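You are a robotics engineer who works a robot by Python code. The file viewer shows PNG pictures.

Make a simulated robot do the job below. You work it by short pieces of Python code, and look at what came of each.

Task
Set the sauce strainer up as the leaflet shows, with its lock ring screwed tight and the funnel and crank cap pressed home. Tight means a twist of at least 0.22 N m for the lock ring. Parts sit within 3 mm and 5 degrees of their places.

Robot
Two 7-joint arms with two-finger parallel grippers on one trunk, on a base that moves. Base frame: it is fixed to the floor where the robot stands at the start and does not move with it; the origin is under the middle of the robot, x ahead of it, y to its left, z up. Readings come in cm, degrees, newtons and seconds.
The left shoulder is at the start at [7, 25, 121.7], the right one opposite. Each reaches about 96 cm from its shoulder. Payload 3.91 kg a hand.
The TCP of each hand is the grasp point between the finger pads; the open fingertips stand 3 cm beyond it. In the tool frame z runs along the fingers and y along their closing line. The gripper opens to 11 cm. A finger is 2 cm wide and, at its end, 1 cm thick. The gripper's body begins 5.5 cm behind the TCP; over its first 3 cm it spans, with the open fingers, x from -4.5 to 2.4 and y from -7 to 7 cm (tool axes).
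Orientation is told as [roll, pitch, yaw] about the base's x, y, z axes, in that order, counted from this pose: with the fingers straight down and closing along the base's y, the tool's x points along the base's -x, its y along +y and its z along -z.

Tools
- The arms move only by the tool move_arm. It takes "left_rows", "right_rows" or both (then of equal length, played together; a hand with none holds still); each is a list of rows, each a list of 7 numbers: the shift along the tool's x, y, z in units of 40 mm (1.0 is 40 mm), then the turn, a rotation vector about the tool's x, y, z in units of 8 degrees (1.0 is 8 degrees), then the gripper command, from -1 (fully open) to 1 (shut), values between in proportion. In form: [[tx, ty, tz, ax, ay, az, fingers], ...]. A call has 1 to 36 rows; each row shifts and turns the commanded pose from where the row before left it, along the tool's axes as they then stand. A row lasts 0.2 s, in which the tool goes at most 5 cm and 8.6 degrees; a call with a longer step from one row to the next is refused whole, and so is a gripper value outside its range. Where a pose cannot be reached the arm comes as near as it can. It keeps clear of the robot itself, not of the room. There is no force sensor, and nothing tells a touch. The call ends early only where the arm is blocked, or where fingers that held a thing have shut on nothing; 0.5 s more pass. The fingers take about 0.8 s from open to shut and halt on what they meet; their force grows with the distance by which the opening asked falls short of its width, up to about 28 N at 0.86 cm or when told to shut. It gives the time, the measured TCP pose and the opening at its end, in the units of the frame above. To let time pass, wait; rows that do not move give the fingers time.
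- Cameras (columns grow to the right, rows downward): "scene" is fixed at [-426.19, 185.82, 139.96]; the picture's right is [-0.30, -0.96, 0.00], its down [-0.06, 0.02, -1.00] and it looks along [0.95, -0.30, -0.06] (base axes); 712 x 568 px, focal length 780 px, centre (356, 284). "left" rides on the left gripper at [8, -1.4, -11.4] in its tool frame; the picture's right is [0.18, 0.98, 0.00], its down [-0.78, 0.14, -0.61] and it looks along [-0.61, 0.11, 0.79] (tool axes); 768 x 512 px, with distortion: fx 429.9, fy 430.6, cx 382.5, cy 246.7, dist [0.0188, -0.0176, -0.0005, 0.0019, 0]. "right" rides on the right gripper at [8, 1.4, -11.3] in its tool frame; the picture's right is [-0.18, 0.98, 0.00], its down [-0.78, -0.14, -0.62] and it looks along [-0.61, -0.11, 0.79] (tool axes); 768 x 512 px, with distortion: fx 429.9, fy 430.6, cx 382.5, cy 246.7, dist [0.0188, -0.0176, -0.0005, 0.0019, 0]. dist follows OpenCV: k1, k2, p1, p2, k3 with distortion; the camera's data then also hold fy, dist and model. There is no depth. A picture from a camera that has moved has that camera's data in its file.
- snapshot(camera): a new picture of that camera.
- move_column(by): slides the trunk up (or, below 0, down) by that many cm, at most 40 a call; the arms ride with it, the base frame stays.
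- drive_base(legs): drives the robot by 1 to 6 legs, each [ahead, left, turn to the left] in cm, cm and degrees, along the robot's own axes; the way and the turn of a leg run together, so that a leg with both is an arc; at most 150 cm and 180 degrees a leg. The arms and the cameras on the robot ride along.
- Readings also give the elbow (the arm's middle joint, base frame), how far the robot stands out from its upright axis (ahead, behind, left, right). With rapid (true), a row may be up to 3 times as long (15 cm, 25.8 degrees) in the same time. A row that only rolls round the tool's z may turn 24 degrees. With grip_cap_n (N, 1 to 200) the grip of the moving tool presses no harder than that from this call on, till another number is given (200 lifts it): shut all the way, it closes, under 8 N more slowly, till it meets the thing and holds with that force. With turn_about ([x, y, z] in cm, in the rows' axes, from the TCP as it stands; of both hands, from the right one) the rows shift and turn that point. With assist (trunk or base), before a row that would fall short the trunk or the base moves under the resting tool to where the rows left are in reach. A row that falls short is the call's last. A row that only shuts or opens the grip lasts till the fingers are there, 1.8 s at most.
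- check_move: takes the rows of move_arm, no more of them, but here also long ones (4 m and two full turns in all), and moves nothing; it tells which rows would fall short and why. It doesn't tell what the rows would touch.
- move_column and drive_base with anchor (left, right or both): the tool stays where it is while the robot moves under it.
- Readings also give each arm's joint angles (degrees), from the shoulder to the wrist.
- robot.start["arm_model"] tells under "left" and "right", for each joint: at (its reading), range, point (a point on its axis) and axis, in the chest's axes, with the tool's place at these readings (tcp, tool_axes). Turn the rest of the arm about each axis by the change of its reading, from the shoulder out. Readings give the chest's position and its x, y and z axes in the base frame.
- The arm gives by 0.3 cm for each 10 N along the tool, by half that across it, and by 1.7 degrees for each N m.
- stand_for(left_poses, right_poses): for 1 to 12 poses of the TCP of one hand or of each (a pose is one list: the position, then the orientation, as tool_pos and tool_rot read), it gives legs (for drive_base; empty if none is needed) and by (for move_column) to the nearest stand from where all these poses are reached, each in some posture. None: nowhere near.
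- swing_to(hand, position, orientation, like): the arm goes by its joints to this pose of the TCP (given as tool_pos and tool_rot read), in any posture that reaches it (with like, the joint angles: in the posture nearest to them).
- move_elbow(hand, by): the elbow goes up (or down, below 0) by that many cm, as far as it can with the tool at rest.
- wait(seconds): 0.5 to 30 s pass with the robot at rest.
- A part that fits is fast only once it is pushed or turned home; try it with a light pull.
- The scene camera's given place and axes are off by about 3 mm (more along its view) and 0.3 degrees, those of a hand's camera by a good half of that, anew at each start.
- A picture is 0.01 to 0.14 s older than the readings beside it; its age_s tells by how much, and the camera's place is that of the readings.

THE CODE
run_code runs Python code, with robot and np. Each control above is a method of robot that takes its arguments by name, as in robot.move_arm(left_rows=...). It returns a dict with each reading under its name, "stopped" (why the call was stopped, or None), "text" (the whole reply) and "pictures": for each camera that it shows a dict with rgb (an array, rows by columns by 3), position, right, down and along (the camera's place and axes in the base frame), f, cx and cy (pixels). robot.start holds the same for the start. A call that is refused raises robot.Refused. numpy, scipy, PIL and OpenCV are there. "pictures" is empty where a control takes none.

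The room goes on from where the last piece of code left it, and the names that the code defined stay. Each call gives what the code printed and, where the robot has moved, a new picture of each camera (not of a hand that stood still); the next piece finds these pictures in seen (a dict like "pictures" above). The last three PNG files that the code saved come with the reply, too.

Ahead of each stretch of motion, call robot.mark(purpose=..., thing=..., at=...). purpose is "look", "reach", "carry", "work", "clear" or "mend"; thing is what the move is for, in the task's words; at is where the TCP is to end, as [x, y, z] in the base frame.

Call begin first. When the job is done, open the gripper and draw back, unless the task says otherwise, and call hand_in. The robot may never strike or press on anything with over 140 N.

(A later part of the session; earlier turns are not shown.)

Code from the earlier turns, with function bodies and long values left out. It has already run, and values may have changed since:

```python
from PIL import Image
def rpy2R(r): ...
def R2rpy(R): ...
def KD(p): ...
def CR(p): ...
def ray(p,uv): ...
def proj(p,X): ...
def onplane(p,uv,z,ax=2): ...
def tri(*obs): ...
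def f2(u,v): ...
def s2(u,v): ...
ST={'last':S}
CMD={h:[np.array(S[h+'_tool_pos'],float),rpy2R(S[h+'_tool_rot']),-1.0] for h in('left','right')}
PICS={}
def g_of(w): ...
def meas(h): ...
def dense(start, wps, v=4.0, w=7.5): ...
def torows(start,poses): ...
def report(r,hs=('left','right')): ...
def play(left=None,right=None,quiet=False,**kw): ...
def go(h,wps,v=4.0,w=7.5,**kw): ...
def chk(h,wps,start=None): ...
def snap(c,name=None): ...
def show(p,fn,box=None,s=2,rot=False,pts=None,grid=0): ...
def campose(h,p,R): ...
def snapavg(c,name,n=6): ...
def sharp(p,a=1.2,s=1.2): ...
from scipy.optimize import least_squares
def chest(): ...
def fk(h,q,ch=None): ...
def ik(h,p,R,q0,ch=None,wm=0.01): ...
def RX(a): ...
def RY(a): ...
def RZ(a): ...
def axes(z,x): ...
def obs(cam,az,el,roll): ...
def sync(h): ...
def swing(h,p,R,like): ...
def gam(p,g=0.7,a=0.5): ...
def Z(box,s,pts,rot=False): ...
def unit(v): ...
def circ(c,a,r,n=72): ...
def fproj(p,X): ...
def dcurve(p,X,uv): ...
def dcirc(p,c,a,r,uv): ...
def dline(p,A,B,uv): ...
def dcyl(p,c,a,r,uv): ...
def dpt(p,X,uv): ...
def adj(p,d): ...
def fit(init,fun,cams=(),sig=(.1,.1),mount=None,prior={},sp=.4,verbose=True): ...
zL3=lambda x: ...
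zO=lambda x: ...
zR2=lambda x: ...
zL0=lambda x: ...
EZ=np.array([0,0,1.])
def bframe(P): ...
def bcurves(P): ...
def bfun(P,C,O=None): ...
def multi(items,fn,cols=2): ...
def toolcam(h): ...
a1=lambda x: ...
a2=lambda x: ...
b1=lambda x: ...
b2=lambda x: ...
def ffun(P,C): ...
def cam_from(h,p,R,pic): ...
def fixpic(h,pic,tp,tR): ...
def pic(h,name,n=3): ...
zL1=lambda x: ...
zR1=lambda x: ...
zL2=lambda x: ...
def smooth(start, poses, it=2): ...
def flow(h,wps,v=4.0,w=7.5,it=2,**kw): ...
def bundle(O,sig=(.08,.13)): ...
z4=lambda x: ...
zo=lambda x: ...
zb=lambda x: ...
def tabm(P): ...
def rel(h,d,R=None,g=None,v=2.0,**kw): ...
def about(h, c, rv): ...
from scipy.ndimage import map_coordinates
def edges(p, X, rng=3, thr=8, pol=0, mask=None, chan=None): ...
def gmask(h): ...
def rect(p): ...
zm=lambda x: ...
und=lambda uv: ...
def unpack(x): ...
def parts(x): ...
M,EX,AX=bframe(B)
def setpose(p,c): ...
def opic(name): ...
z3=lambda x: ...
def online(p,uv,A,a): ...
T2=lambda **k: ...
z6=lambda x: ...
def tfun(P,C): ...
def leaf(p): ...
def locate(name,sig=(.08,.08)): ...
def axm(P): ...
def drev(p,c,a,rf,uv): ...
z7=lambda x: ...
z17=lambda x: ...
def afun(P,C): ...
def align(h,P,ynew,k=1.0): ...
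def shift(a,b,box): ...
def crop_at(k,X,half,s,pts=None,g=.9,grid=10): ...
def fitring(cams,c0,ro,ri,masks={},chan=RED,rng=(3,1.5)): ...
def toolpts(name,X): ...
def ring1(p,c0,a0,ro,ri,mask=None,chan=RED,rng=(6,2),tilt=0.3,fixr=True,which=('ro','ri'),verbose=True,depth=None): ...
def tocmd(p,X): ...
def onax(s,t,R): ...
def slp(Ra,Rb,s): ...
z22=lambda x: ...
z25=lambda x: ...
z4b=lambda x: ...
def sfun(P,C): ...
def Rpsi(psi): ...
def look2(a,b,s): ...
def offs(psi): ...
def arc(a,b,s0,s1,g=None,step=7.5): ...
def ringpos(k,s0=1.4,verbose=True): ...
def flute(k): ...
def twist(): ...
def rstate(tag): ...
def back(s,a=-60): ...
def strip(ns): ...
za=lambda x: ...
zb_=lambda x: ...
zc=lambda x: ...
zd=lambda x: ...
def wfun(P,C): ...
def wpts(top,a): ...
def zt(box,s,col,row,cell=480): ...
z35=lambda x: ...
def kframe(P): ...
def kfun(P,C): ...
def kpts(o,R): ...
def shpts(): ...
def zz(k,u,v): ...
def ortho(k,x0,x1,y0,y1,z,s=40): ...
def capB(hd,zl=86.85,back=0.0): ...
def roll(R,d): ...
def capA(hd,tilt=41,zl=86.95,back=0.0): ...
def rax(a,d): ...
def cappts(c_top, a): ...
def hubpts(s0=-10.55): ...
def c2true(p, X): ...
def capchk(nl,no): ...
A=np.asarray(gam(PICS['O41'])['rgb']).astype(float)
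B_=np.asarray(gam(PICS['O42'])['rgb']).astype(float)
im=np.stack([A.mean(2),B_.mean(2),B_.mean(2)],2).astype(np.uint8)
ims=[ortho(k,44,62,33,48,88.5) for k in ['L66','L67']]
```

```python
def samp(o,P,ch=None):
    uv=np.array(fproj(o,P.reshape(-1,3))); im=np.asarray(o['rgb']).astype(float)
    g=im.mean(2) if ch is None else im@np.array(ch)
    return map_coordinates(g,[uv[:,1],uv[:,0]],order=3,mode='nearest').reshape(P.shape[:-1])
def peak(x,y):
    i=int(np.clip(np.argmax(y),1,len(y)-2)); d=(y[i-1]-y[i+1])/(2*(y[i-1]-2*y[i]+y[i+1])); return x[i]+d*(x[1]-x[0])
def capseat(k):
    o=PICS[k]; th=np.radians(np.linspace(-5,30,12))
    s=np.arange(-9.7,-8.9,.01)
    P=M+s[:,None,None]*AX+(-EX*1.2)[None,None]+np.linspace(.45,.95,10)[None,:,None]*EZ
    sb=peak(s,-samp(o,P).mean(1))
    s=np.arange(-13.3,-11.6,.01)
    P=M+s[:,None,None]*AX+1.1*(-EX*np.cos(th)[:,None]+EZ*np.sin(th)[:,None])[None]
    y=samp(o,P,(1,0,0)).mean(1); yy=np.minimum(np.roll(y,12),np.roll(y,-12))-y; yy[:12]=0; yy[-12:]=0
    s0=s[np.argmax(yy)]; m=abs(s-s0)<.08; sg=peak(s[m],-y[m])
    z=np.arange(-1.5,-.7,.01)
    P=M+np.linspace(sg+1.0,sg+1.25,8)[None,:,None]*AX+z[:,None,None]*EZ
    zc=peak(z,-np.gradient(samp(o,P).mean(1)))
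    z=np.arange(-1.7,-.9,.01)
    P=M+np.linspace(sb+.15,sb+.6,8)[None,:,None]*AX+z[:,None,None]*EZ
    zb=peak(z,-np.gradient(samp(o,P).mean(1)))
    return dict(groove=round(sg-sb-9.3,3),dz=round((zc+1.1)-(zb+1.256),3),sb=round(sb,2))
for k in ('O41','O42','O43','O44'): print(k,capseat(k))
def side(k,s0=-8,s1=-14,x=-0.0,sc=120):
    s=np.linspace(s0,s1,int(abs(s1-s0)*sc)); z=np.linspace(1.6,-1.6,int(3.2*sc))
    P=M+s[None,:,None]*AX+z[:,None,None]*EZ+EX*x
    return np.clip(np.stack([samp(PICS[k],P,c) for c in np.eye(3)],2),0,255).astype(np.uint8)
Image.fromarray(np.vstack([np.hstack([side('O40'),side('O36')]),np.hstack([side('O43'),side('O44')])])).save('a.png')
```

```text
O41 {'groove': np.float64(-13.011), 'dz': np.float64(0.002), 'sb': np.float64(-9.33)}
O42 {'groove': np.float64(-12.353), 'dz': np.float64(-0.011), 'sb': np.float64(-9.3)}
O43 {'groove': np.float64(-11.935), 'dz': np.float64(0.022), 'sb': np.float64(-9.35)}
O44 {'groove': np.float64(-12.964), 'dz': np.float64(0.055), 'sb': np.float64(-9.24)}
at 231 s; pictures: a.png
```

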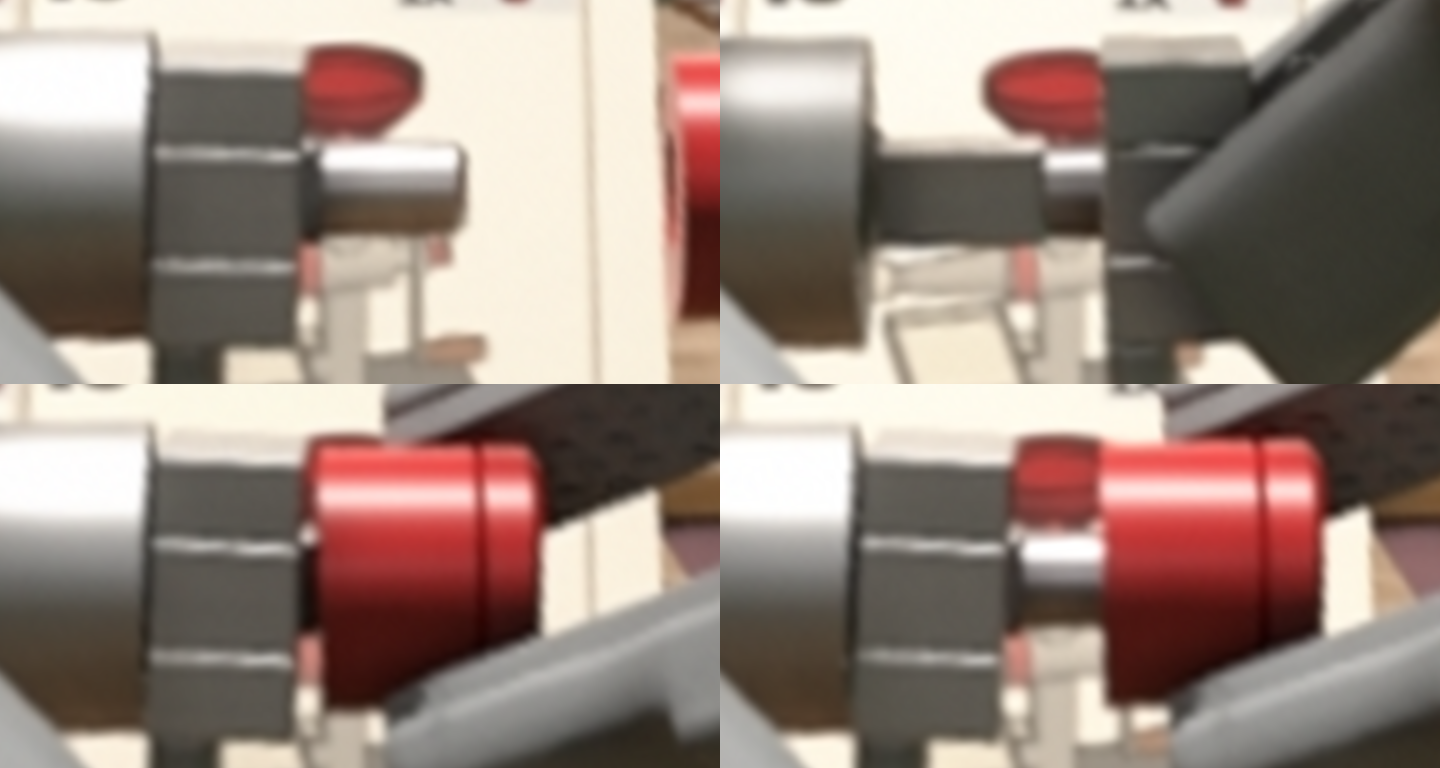

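```python
def capseat(k):
    o=PICS[k]
    def prof(s,zs,ch=None): return samp(o,M+s[:,None,None]*AX+np.array(zs)[None,:,None]*EZ,ch).mean(1)
    s=np.arange(-9.7,-8.9,.01); sb=peak(s,-prof(s,np.linspace(.45,.9,10)))
    s=np.arange(-12.6,-10.3,.01); se=peak(s,np.gradient(prof(s,np.linspace(-1.0,-.92,4))))
    s=np.arange(se-1.55,se-1.15,.01); sg=peak(s,-prof(s,np.linspace(0.0,.85,20),(1,0,0)))
    z=np.arange(-1.5,-.7,.01)
    zc=peak(z,-np.gradient(samp(o,M+np.linspace(sg+1.0,sg+1.25,8)[None,:,None]*AX+z[:,None,None]*EZ).mean(1)))
    z=np.arange(-1.7,-.9,.01)
    zb=peak(z,-np.gradient(samp(o,M+np.linspace(sb+.15,sb+.6,8)[None,:,None]*AX+z[:,None,None]*EZ).mean(1)))
    return 'end %.3f groove %.3f dz %.3f sb %.2f'%(se-sb-9.3,sg-sb-9.3,(zc+1.1)-(zb+1.256),sb)
for k in ('O41','O42','O43','O44'): print(k,capseat(k))
robot.mark(purpose='work',thing='crank cap',at=[52.85,36.75,101.7])
c0=CMD['left'][0].copy()
go('left',[(None,None,1.0)],grip_cap_n=200)
go('left',[(c0-AX*1.1,None,None,.6),(c0-AX*1.1,None,None),(c0+AX*0.25,None,None,.45)])
p=capchk('L69','O45'); print(capseat('O45'))
Image.fromarray(np.hstack([side('O43'),side('O45')])).save('a.png')
```

```text
O41 end -11.370 groove -12.699 dz 0.010 sb -9.27
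O42 end -10.698 groove -12.014 dz 0.017 sb -9.23
O43 end -10.689 groove -12.020 dz 0.021 sb -9.29
O44 end -11.322 groove -12.646 dz 0.072 sb -9.18
t 231.4 stopped None
left [ 52.88  36.15 101.73] [-65.4 -25.8 137.5] open 2.07 err [ 0.03 -0.18 -0.02] [-0.05  0.05 -0.05] q [117.5, 6.1, -141.3, 118.2, 73.7, -101.6, -133.8]
t 233.0 stopped None
left [ 52.85  36.57 101.67] [-65.4 -25.9 137.5] open 2.07 err [ 0.02 -0.01 -0.08] [ 0.02  0.13 -0.05] q [117.5, 6.4, -141.5, 118.4, 73.4, -101.5, -133.8]
end [  0.05 -10.82  -0.03] cmd [  0.03 -10.8    0.  ] open 2.07
end -10.969 groove -12.300 dz 0.033 sb -9.27
at 233 s; pictures: scene, left, a.png
```

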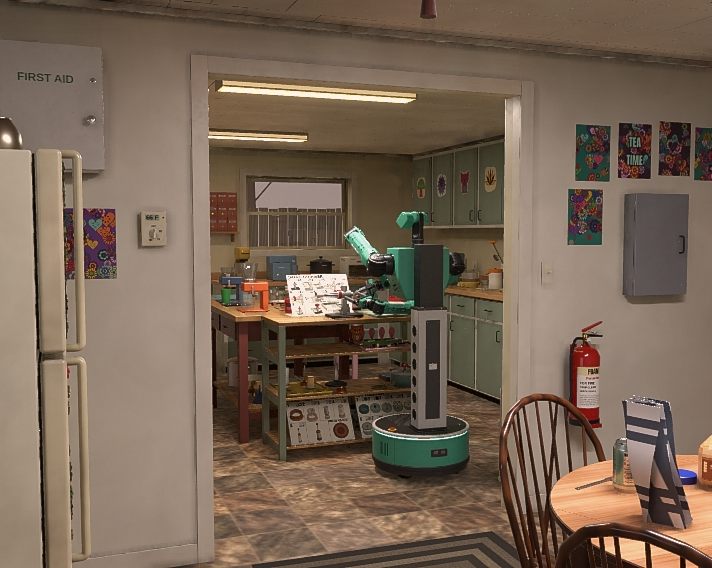

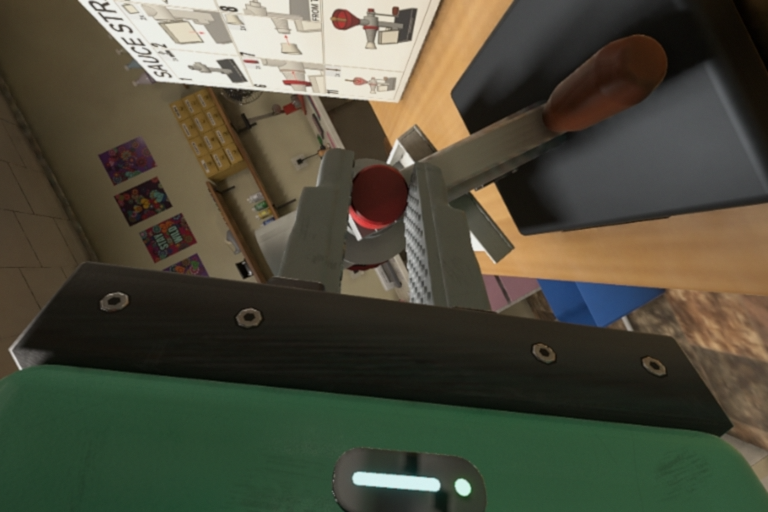

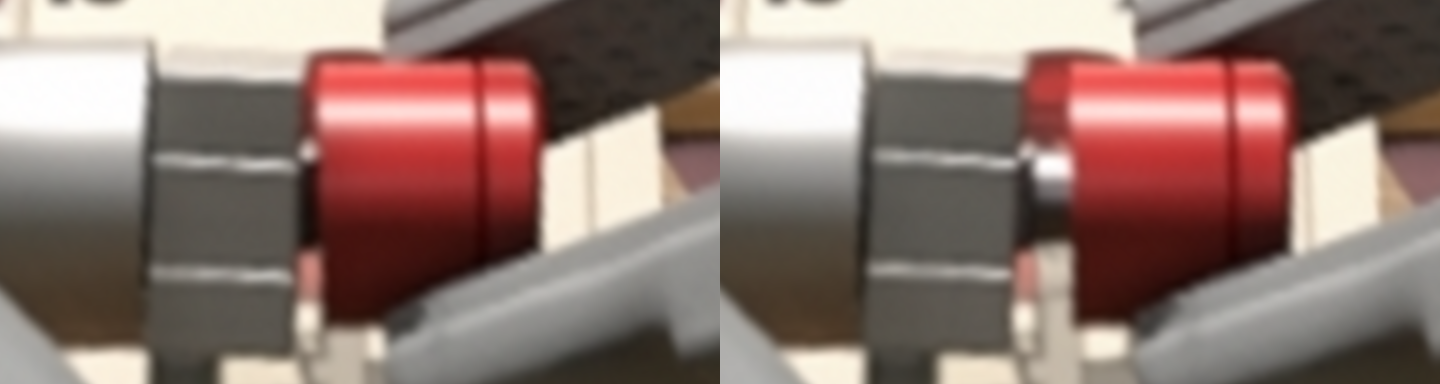

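```python
n=0
for d in (0.2,0.2,0.25,0.35):
    n+=1
    rel('left',(0,d,0),v=.4,quiet=True)
    p=capchk('Lc%d'%n,'Oc%d'%n); print('   ',capseat('Oc%d'%n))
Image.fromarray(np.vstack([np.hstack([side('Oc1'),side('Oc2')]),np.hstack([side('Oc3'),side('Oc4')])])).save('a.png')
```

```text
end [  0.07 -10.74  -0.02] cmd [  0.03 -10.6    0.  ] open 2.07
    end -10.852 groove -12.177 dz 0.013 sb -9.25
end [  0.12 -10.69  -0.07] cmd [  0.03 -10.4    0.  ] open 2.07
    end -10.789 groove -12.119 dz 0.012 sb -9.22
end [  0.11 -10.68   0.03] cmd [  0.03 -10.15   0.  ] open 2.07
    end -10.751 groove -12.093 dz 0.031 sb -9.11
end [  0.07 -10.59   0.02] cmd [ 0.03 -9.8   0.  ] open 2.07
    end -10.698 groove -12.004 dz 0.055 sb -9.08
at 235 s; pictures: scene, a.png
```

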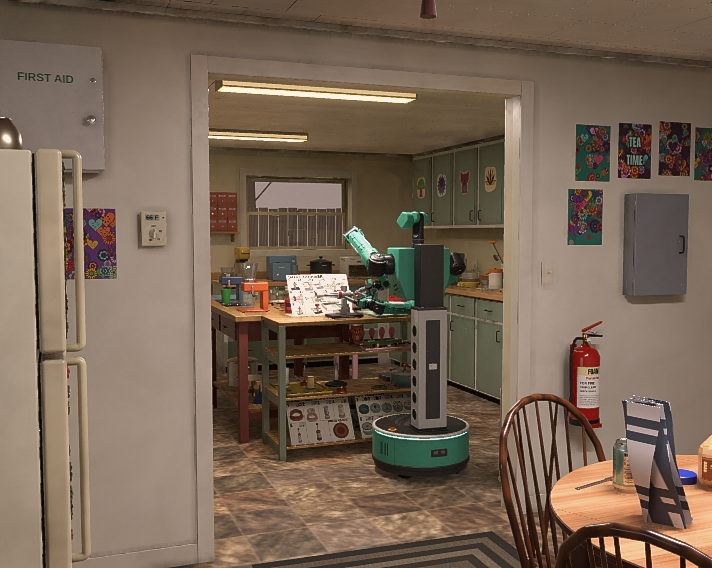

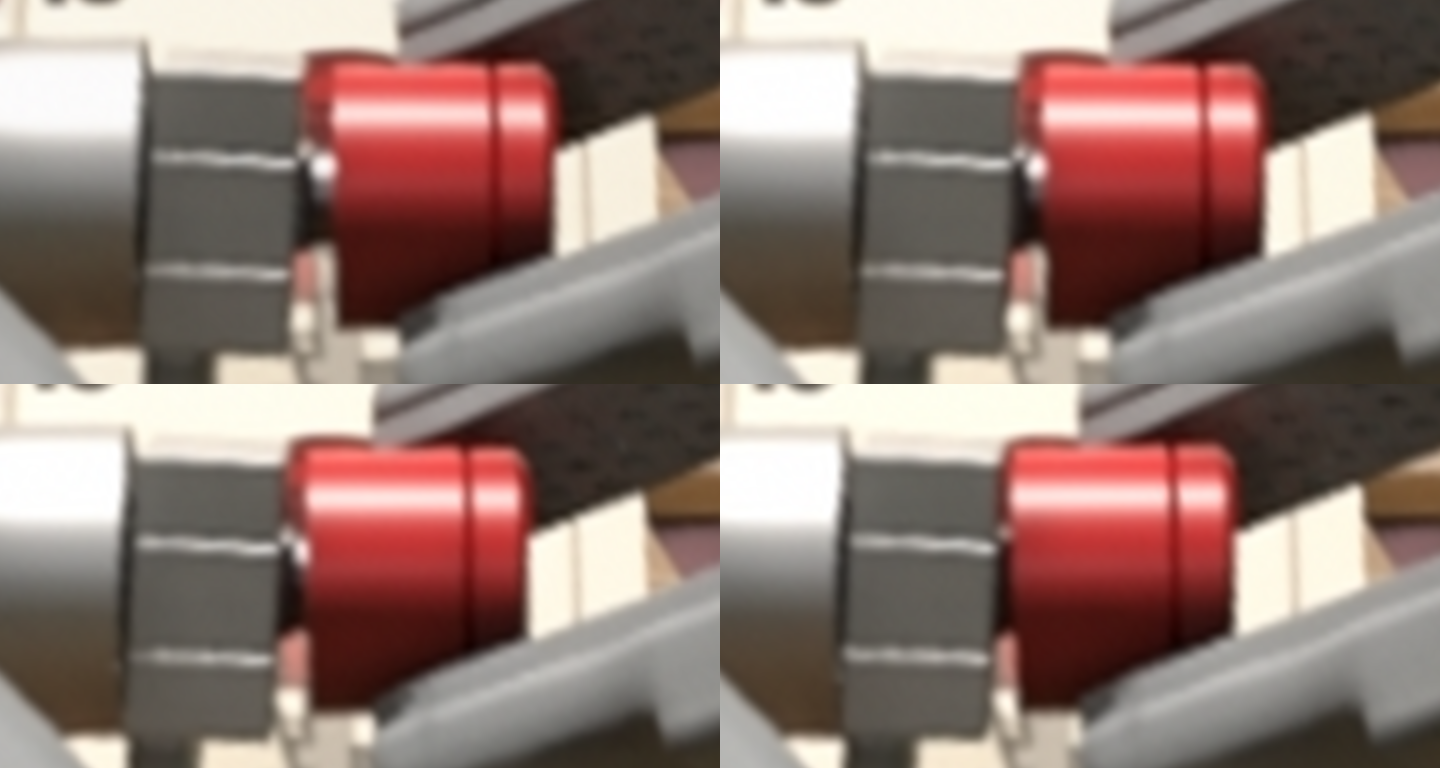

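```python
rel('left',(0,-0.80,0),v=.2,quiet=True)
p=capchk('Lc5','Oc5'); print('   ',capseat('Oc5'))
Image.fromarray(np.hstack([side('Oc4'),side('Oc5')])).save('a.png')
```

```text
end [ -0.04 -10.71  -0.03] cmd [  0.03 -10.6    0.  ] open 2.07
    end -10.317 groove -11.629 dz 0.049 sb -9.78
at 237 s; pictures: scene, a.png
```

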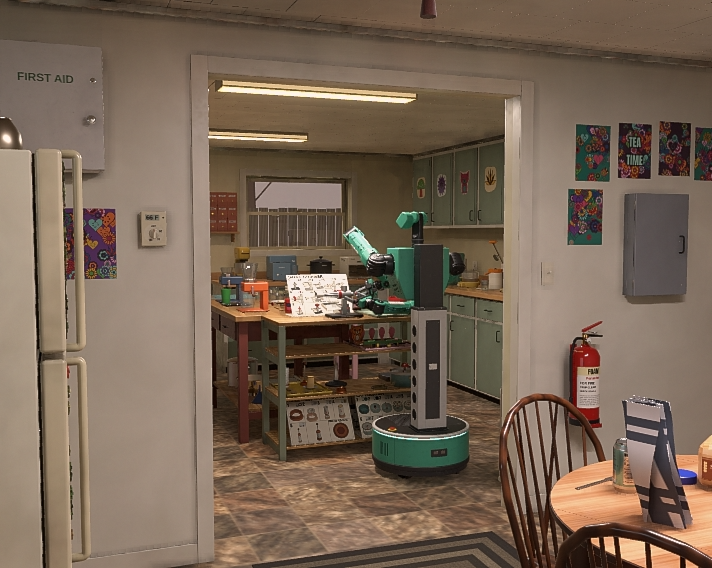

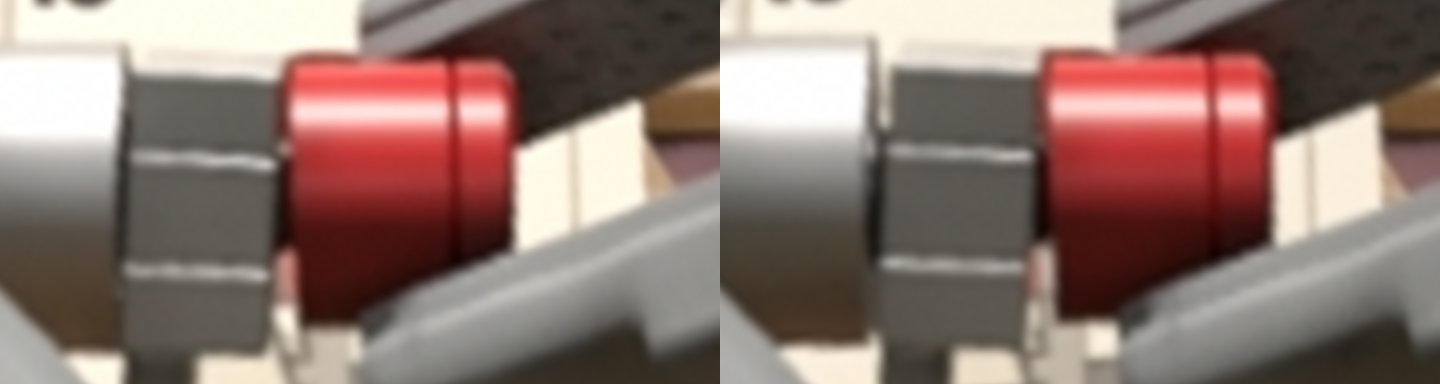

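```python
def vis(X,vmax=300):
    out=[]
    for k,p in PICS.items():
        if k[0] in 'OS': continue
        uv=np.array(fproj(p,X)).ravel(); d=X-np.array(p['position'])
        if 0<uv[0]<768 and 0<uv[1]<vmax and (d@np.array(p['along']))/np.linalg.norm(d)>0.6: out.append((k,uv.round(0).tolist(),round(float(np.linalg.norm(d)),1)))
    return out
print(vis(np.array([77.7,1,95.]))); print(vis(np.array([67.6,-4.3,97.])))
multi([(gam(PICS[k]),(0,0,768,400),1,None,0) for k in ['L52','L53','L4','L29','L31','R0','R1','L35']],'a.png',2)
```

```text
[('L0', [28.0, 262.0], 73.0), ('R0', [475.0, 281.0], 52.3), ('R1', [345.0, 297.0], 53.3), ('L4', [23.0, 204.0], 41.7), ('L26', [462.0, 257.0], 78.5), ('L27', [475.0, 253.0], 72.1), ('L28', [475.0, 253.0], 71.7), ('L32', [435.0, 267.0], 96.5), ('L33', [450.0, 258.0], 85.8), ('L34', [457.0, 260.0], 82.8), ('L40', [377.0, 145.0], 72.5), ('L43', [390.0, 146.0], 72.4), ('Lr2', [476.0, 255.0], 71.8), ('Lr3', [390.0, 148.0], 72.2), ('Lr5', [477.0, 270.0], 71.4), ('Lr6', [390.0, 147.0], 72.0), ('Lr8', [479.0, 272.0], 71.3), ('Lr9', [448.0, 189.0], 71.8), ('Lr10', [391.0, 145.0], 71.9), ('Lr12', [478.0, 272.0], 71.2), ('Lr13', [448.0, 189.0], 71.7), ('Lr14', [391.0, 148.0], 71.8), ('Lr17', [468.0, 219.0], 71.5), ('Lr18', [437.0, 176.0], 71.7), ('Lr19', [392.0, 147.0], 71.6), ('Lr22', [468.0, 222.0], 71.2), ('Lr23', [462.0, 212.0], 71.4), ('L44', [462.0, 211.0], 71.4), ('L48', [449.0, 262.0], 87.1), ('L49', [450.0, 261.0], 85.4), ('L50', [452.0, 261.0], 85.1), ('L51', [452.0, 260.0], 85.0), ('L52', [172.0, 192.0], 29.2), ('L53', [171.0, 192.0], 29.1), ('L56', [148.0, 231.0], 27.7)]
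[('R0', [421.0, 228.0], 44.1), ('R1', [274.0, 249.0], 47.0), ('L26', [399.0, 262.0], 80.5), ('L27', [406.0, 259.0], 73.8), ('L28', [406.0, 259.0], 73.3), ('L32', [385.0, 271.0], 98.9), ('L33', [393.0, 262.0], 87.9), ('L34', [398.0, 265.0], 84.9), ('L40', [352.0, 209.0], 73.9), ('L43', [359.0, 209.0], 73.7), ('Lr2', [407.0, 260.0], 73.4), ('Lr3', [358.0, 210.0], 73.6), ('Lr5', [407.0, 267.0], 73.1), ('Lr6', [359.0, 210.0], 73.4), ('Lr8', [409.0, 268.0], 73.0), ('Lr9', [390.0, 227.0], 73.3), ('Lr10', [359.0, 208.0], 73.3), ('Lr12', [408.0, 268.0], 72.9), ('Lr13', [390.0, 228.0], 73.1), ('Lr14', [359.0, 210.0], 73.2), ('Lr16', [410.0, 287.0], 72.7), ('Lr17', [402.0, 242.0], 73.0), ('Lr18', [384.0, 221.0], 73.1), ('Lr19', [360.0, 210.0], 73.0), ('Lr21', [408.0, 286.0], 72.6), ('Lr22', [401.0, 244.0], 72.8), ('Lr23', [398.0, 239.0], 72.9), ('L44', [398.0, 239.0], 72.9), ('L48', [393.0, 266.0], 89.4), ('L49', [393.0, 266.0], 87.5), ('L50', [395.0, 266.0], 87.3), ('L51', [394.0, 264.0], 87.1)]
at 237 s; pictures: a.png
```

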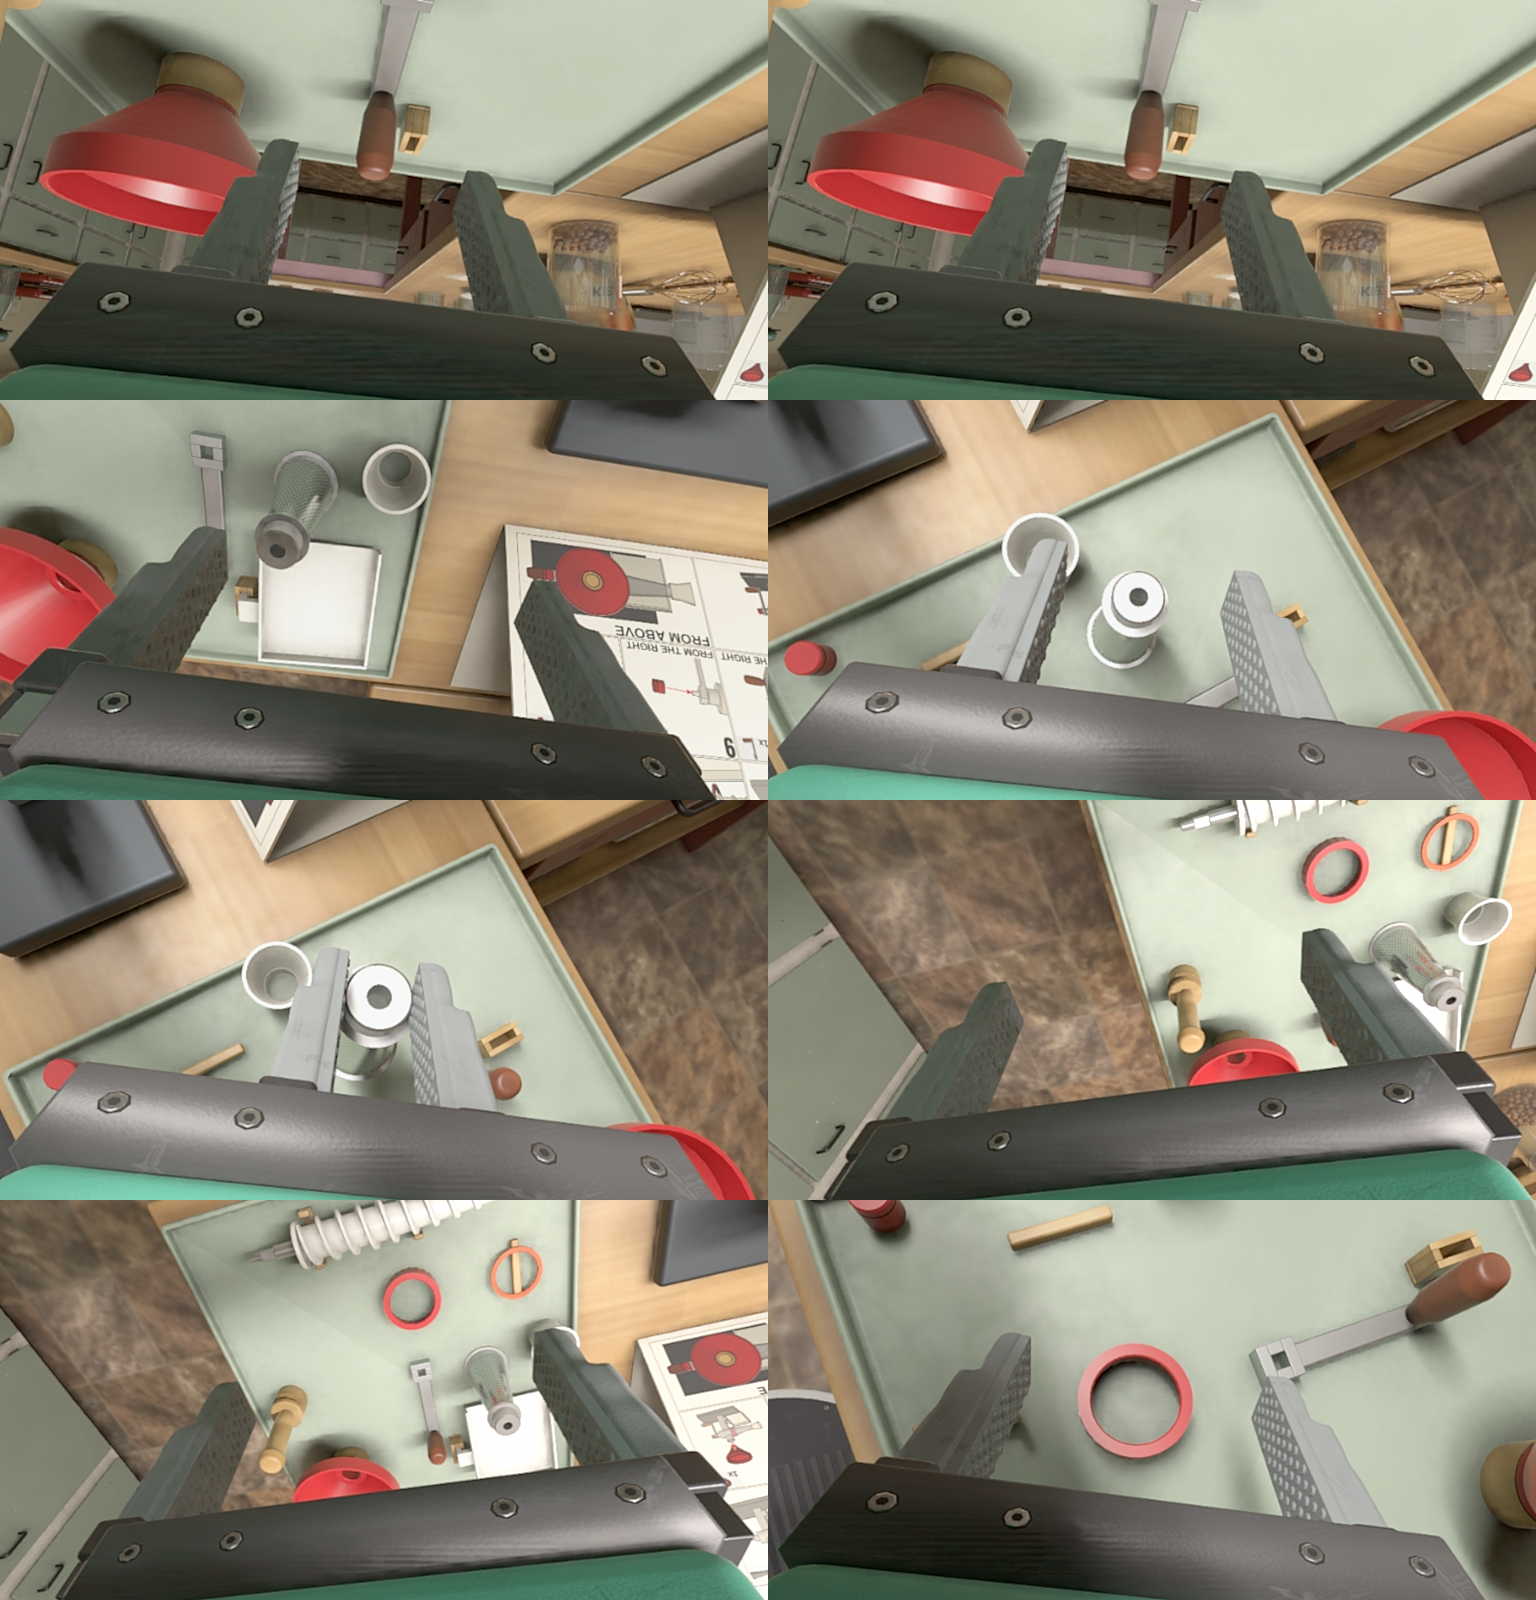

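```python
multi([(gam(PICS['L53']),(20,30,290,250),3,None,0),(gam(PICS['L56']),(0,70,280,290),3,None,0),(gam(PICS['L4']),(0,110,200,290),4,None,0),(gam(PICS['L29']),(568,280,768,440),4,None,0)],'a.png',2)
multi([(gam(PICS['R0']),(385,150,545,300),5,None,0),(gam(PICS['R1']),(245,170,405,320),5,None,0)],'b.png',2)
show(gam(PICS['L3']),'c.png',s=2)
```

```text
at 237 s; pictures: a.png, b.png, c.png
```

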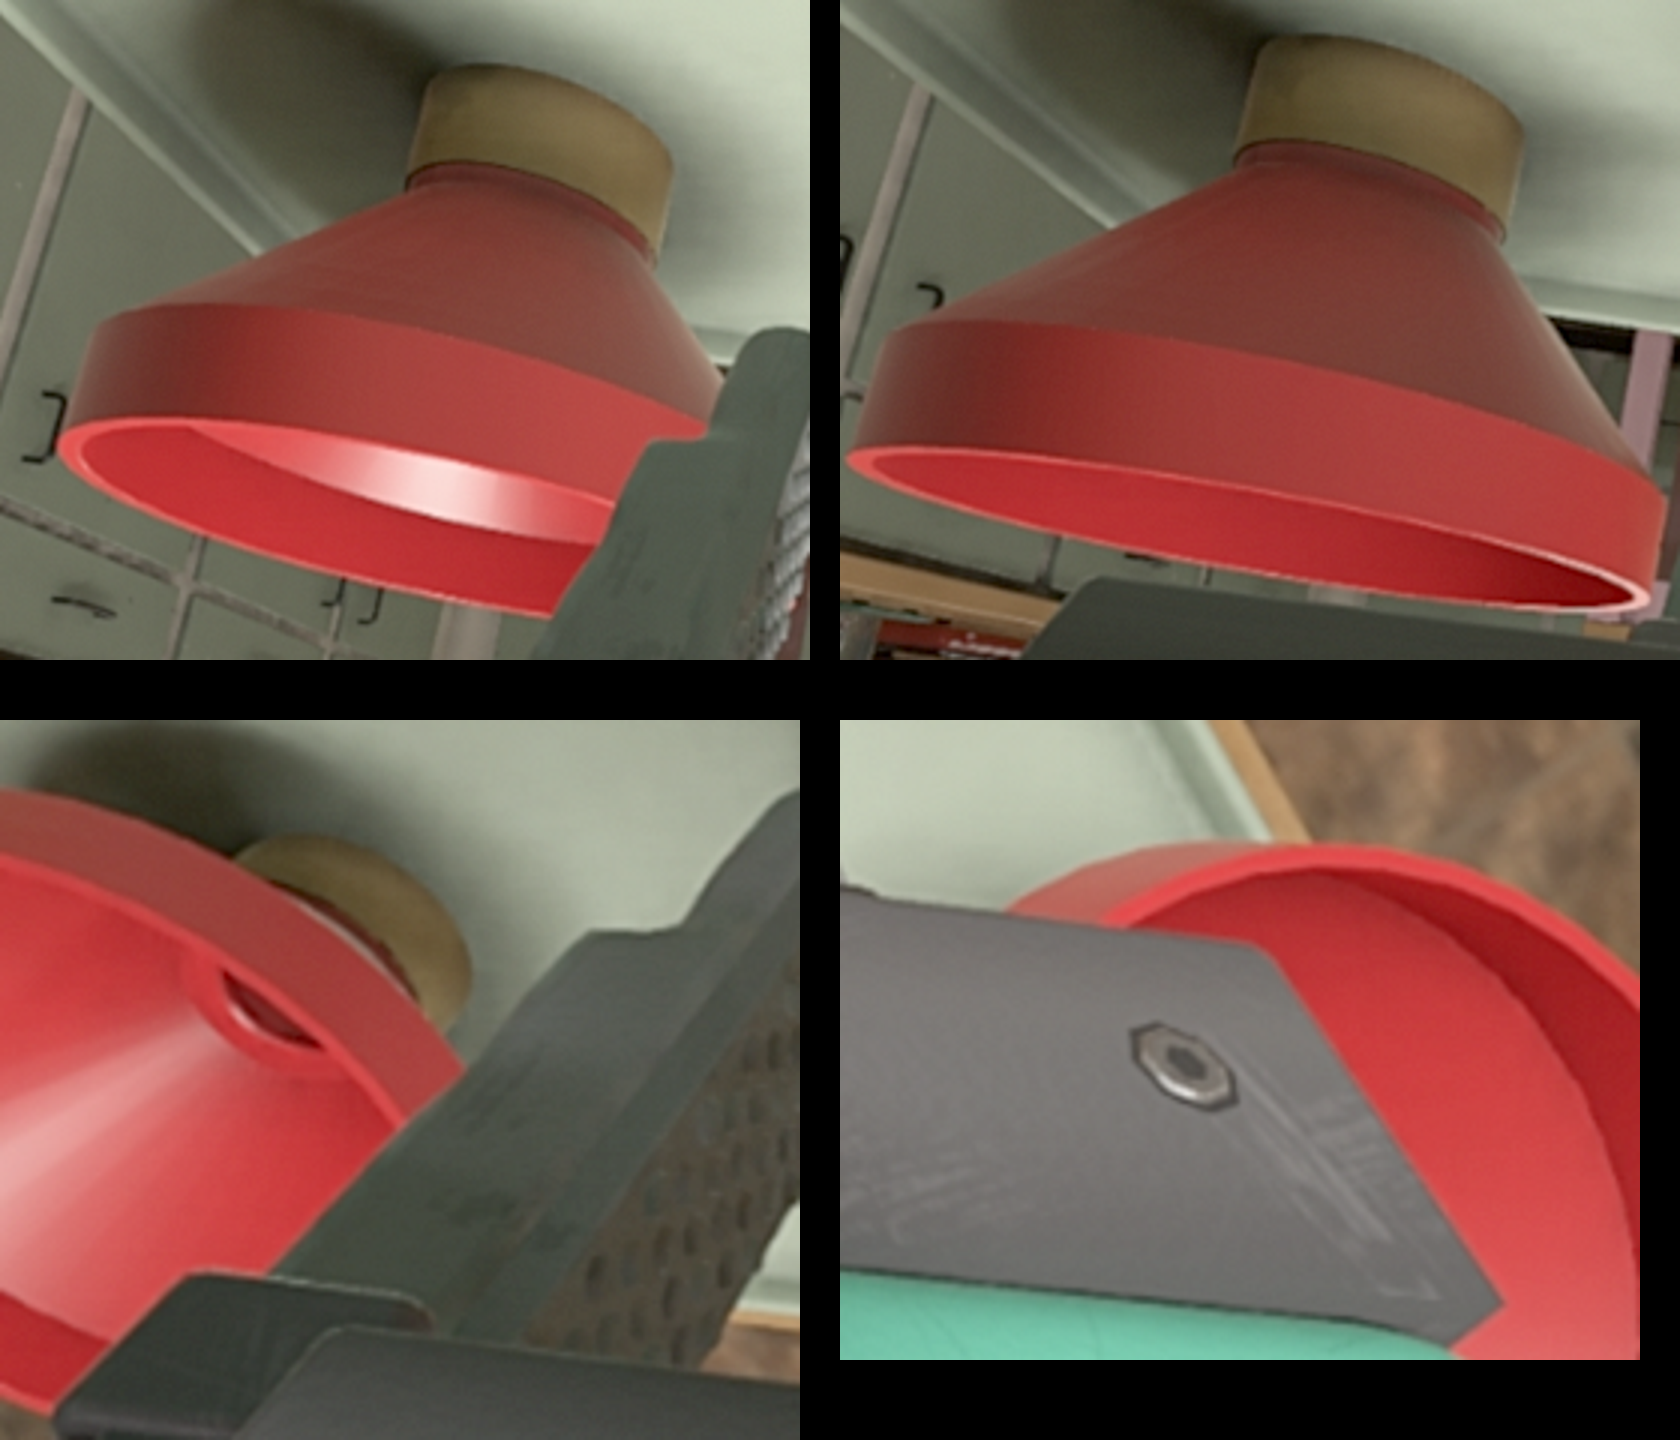

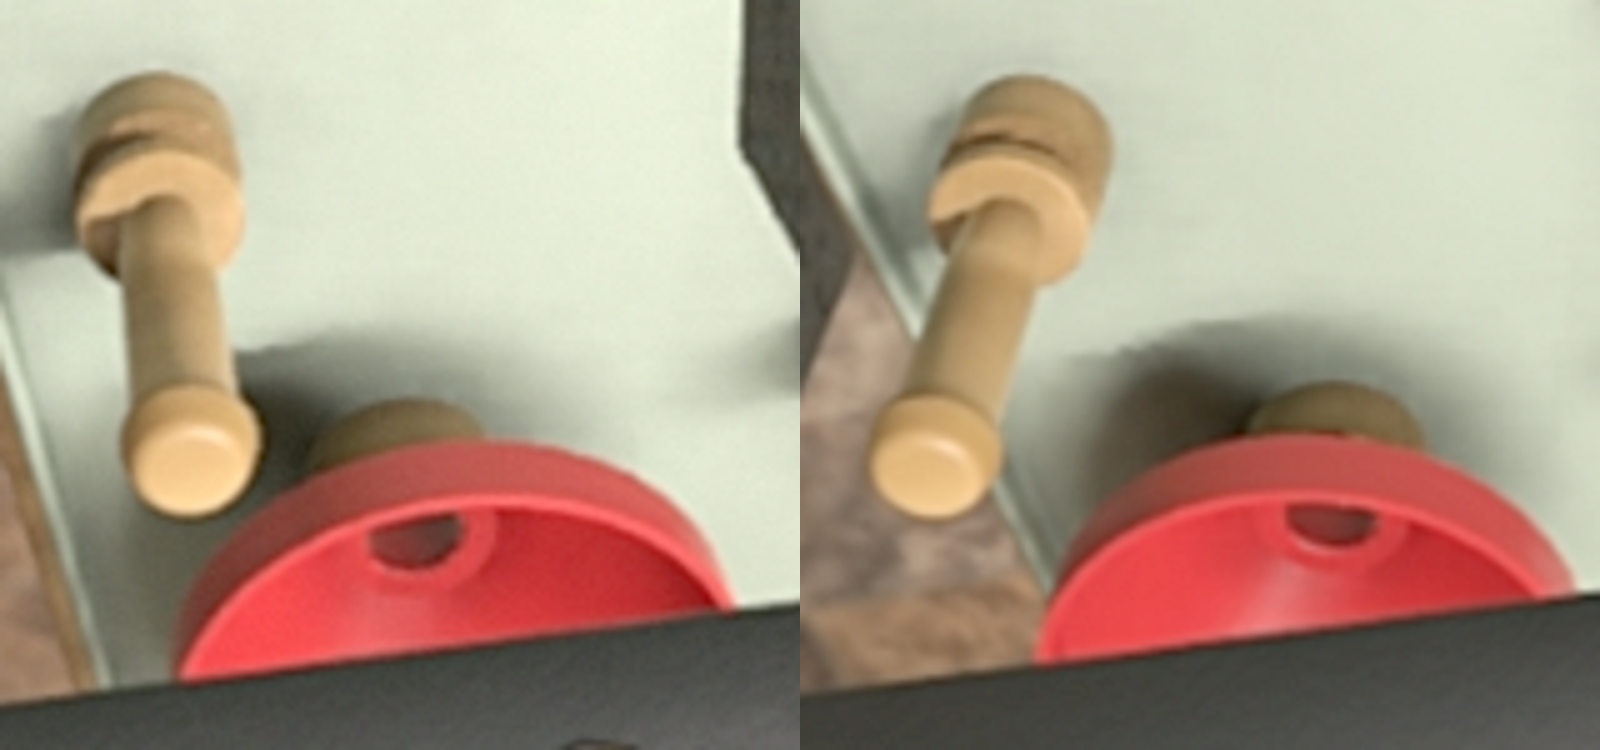

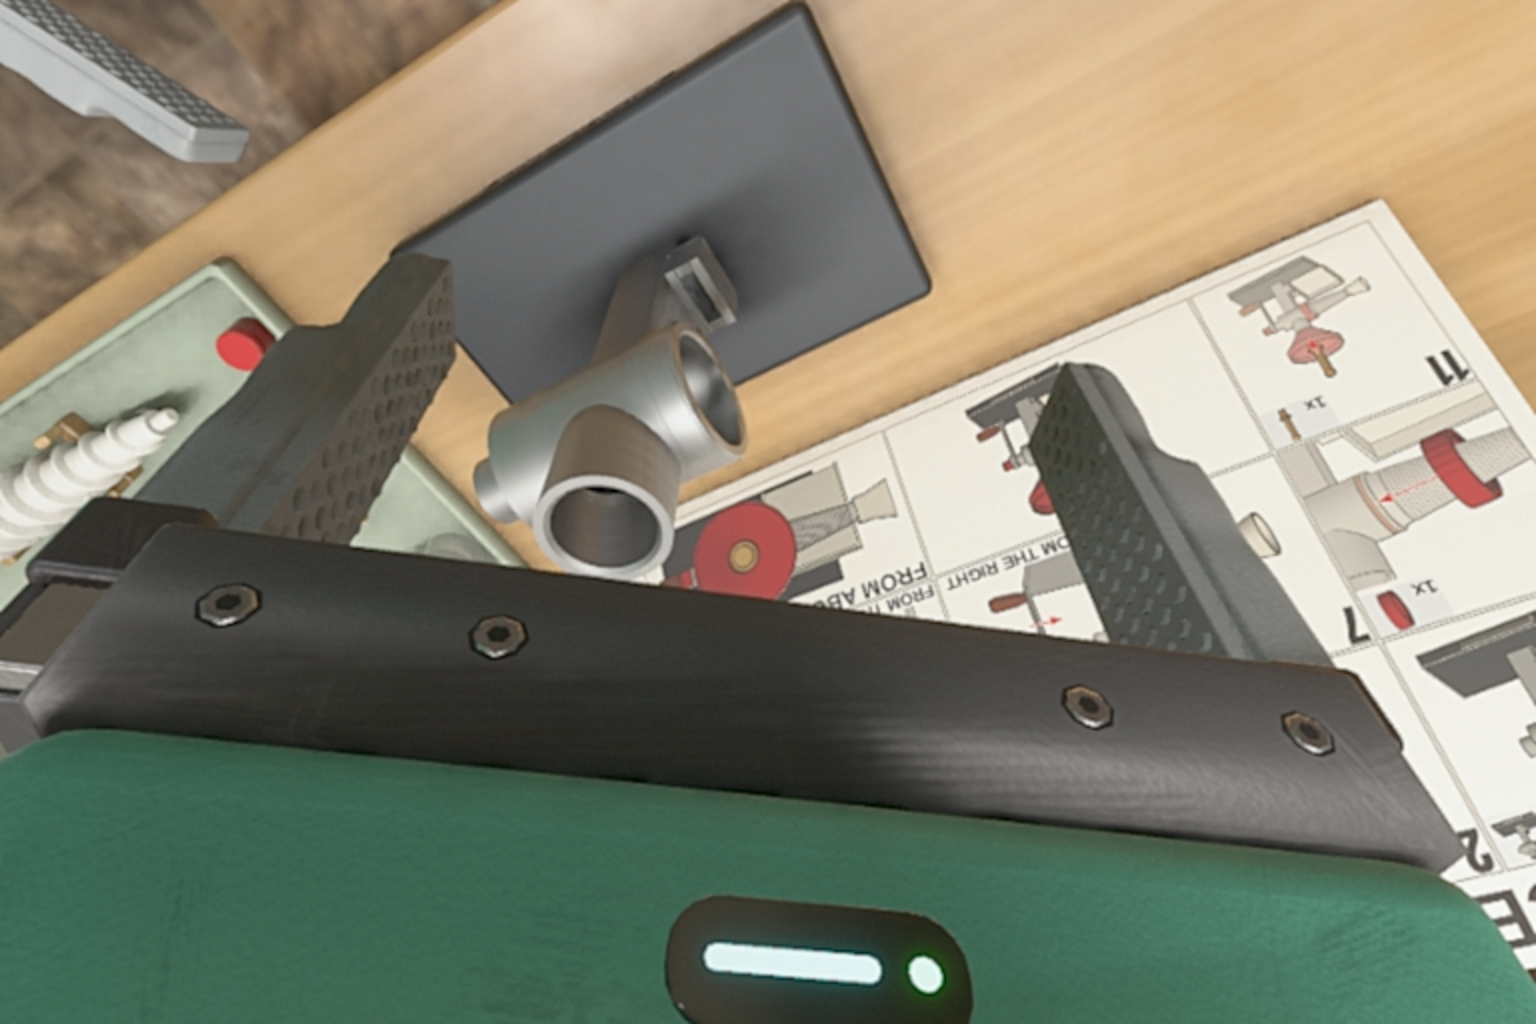

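```python
def ZZ(box,s,off,pts): return np.array(Z(box,s,[(u-off[0],v-off[1]) for u,v in pts]))
f53=lambda q:ZZ((20,30),3,(0,0),q); f56=lambda q:ZZ((0,70),3,(840,0),q); f4=lambda q:ZZ((0,110),4,(0,720),q); f29=lambda q:ZZ((568,280),4,(840,720),q)
fr0=lambda q:ZZ((385,150),5,(0,0),q); fr1=lambda q:ZZ((245,170),5,(800,0),q)
FO=[('L53','ro',f53([(57,447),(120,506),(200,537),(350,581),(540,616),(160,417),(300,425),(450,452),(600,492)])),
('L53','band',f53([(200,303),(330,313),(480,346),(620,390),(700,423)])),
('L53','hb',f53([(490,64),(580,88),(650,129)])),('L53','ht',f53([(460,159),(540,177),(620,215)])),
('L56','ro',f56([(845,459),(950,505),(1100,544),(1300,581),(1500,608),(1600,614),(1652,597),(950,446),(1200,477),(1450,527)])),
('L56','band',f56([(970,320),(1130,335),(1300,367),(1480,417),(1620,468)])),
('L56','hb',f56([(1330,35),(1420,55),(1495,92)])),('L56','ht',f56([(1300,139),(1390,157),(1460,187)])),
('L4','band',f4([(30,793),(150,822),(270,884),(380,975),(450,1056)])),('L4','ro',f4([(30,858),(150,905),(280,985),(400,1112),(20,1405)])),
('L29','ro',f29([(1120,908),(1200,866),(1330,843),(1450,860),(1550,910),(1630,978)])),('L29','ri',f29([(1150,918),(1230,880),(1330,868),(1450,886),(1550,938),(1630,1005)])),
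('R0','band',fr0([(220,560),(320,475),(480,438),(620,470),(700,535)])),('R0','ro',fr0([(200,615),(320,525),(490,491),(640,517),(720,590)])),
('R1','band',fr1([(1100,515),(1200,450),(1330,433),(1460,465),(1550,545)])),('R1','ro',fr1([(1060,600),(1170,515),(1310,489),(1450,520),(1540,585)])),
('L4','flat',f4([(182,975),(215,1030),(270,1070),(330,1080)])),('L4','bore',f4([(222,975),(245,1020),(300,1048)])),
('R0','flat',fr0([(345,555),(405,597),(470,575),(497,525)])),('R0','bore',fr0([(370,545),(410,571),(462,535)])),
('R1','flat',fr1([(1258,520),(1300,567),(1370,570),(1408,525)])),('R1','bore',fr1([(1286,515),(1335,549),(1380,520)]))]
def fres(v):
    x,y,zt,ro,ri,zb,rh,zh,zf,rf_,rb=v; out=[]
    D=dict(ro=(zt,ro),ri=(zt,ri),band=(zb,ro),hb=(86.47,rh),ht=(zh,rh),flat=(zf,rf_),bore=(zf,rb))
    for k,n_,uv in FO:
        out.append(np.array(dcirc(PICS[k],np.array([x,y,D[n_][0]]),EZ,D[n_][1],uv)).ravel())
    return np.concatenate(out)
sol=least_squares(fres,[77.7,1,95.5,6.5,6.2,93.5,2.6,88.5,89,2,1.2],loss='soft_l1')
FN=dict(zip('x y zt ro ri zb rh zh zf rf rb'.split(),sol.x.round(2))); print(FN,np.sqrt(np.mean(sol.fun**2)))
print('pusher top',T2(R0=fr0([(188,467)])[0],R1=fr1([(930,472)])[0]))
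print('collar top',T2(R0=fr0([(160,218)])[0],R1=fr1([(1008,222)])[0]))
multi([(gam(PICS['L35']),(668,200,768,360),5,None,0),(gam(PICS['L3']),(600,120,700,230),8,None,0)],'a.png',2)
```

```text
{'x': np.float64(78.89), 'y': np.float64(1.04), 'zt': np.float64(95.97), 'ro': np.float64(6.83), 'ri': np.float64(6.52), 'zb': np.float64(94.05), 'rh': np.float64(2.58), 'zh': np.float64(88.68), 'zf': np.float64(89.25), 'rf': np.float64(2.03), 'rb': np.float64(1.22)} 0.8428348936952935
pusher top (array([67.9 , -4.31, 99.01]), [0.01, 0.01])
collar top (array([67.73, -4.31, 89.93]), [0.05, 0.05])
at 237 s; pictures: a.png
```

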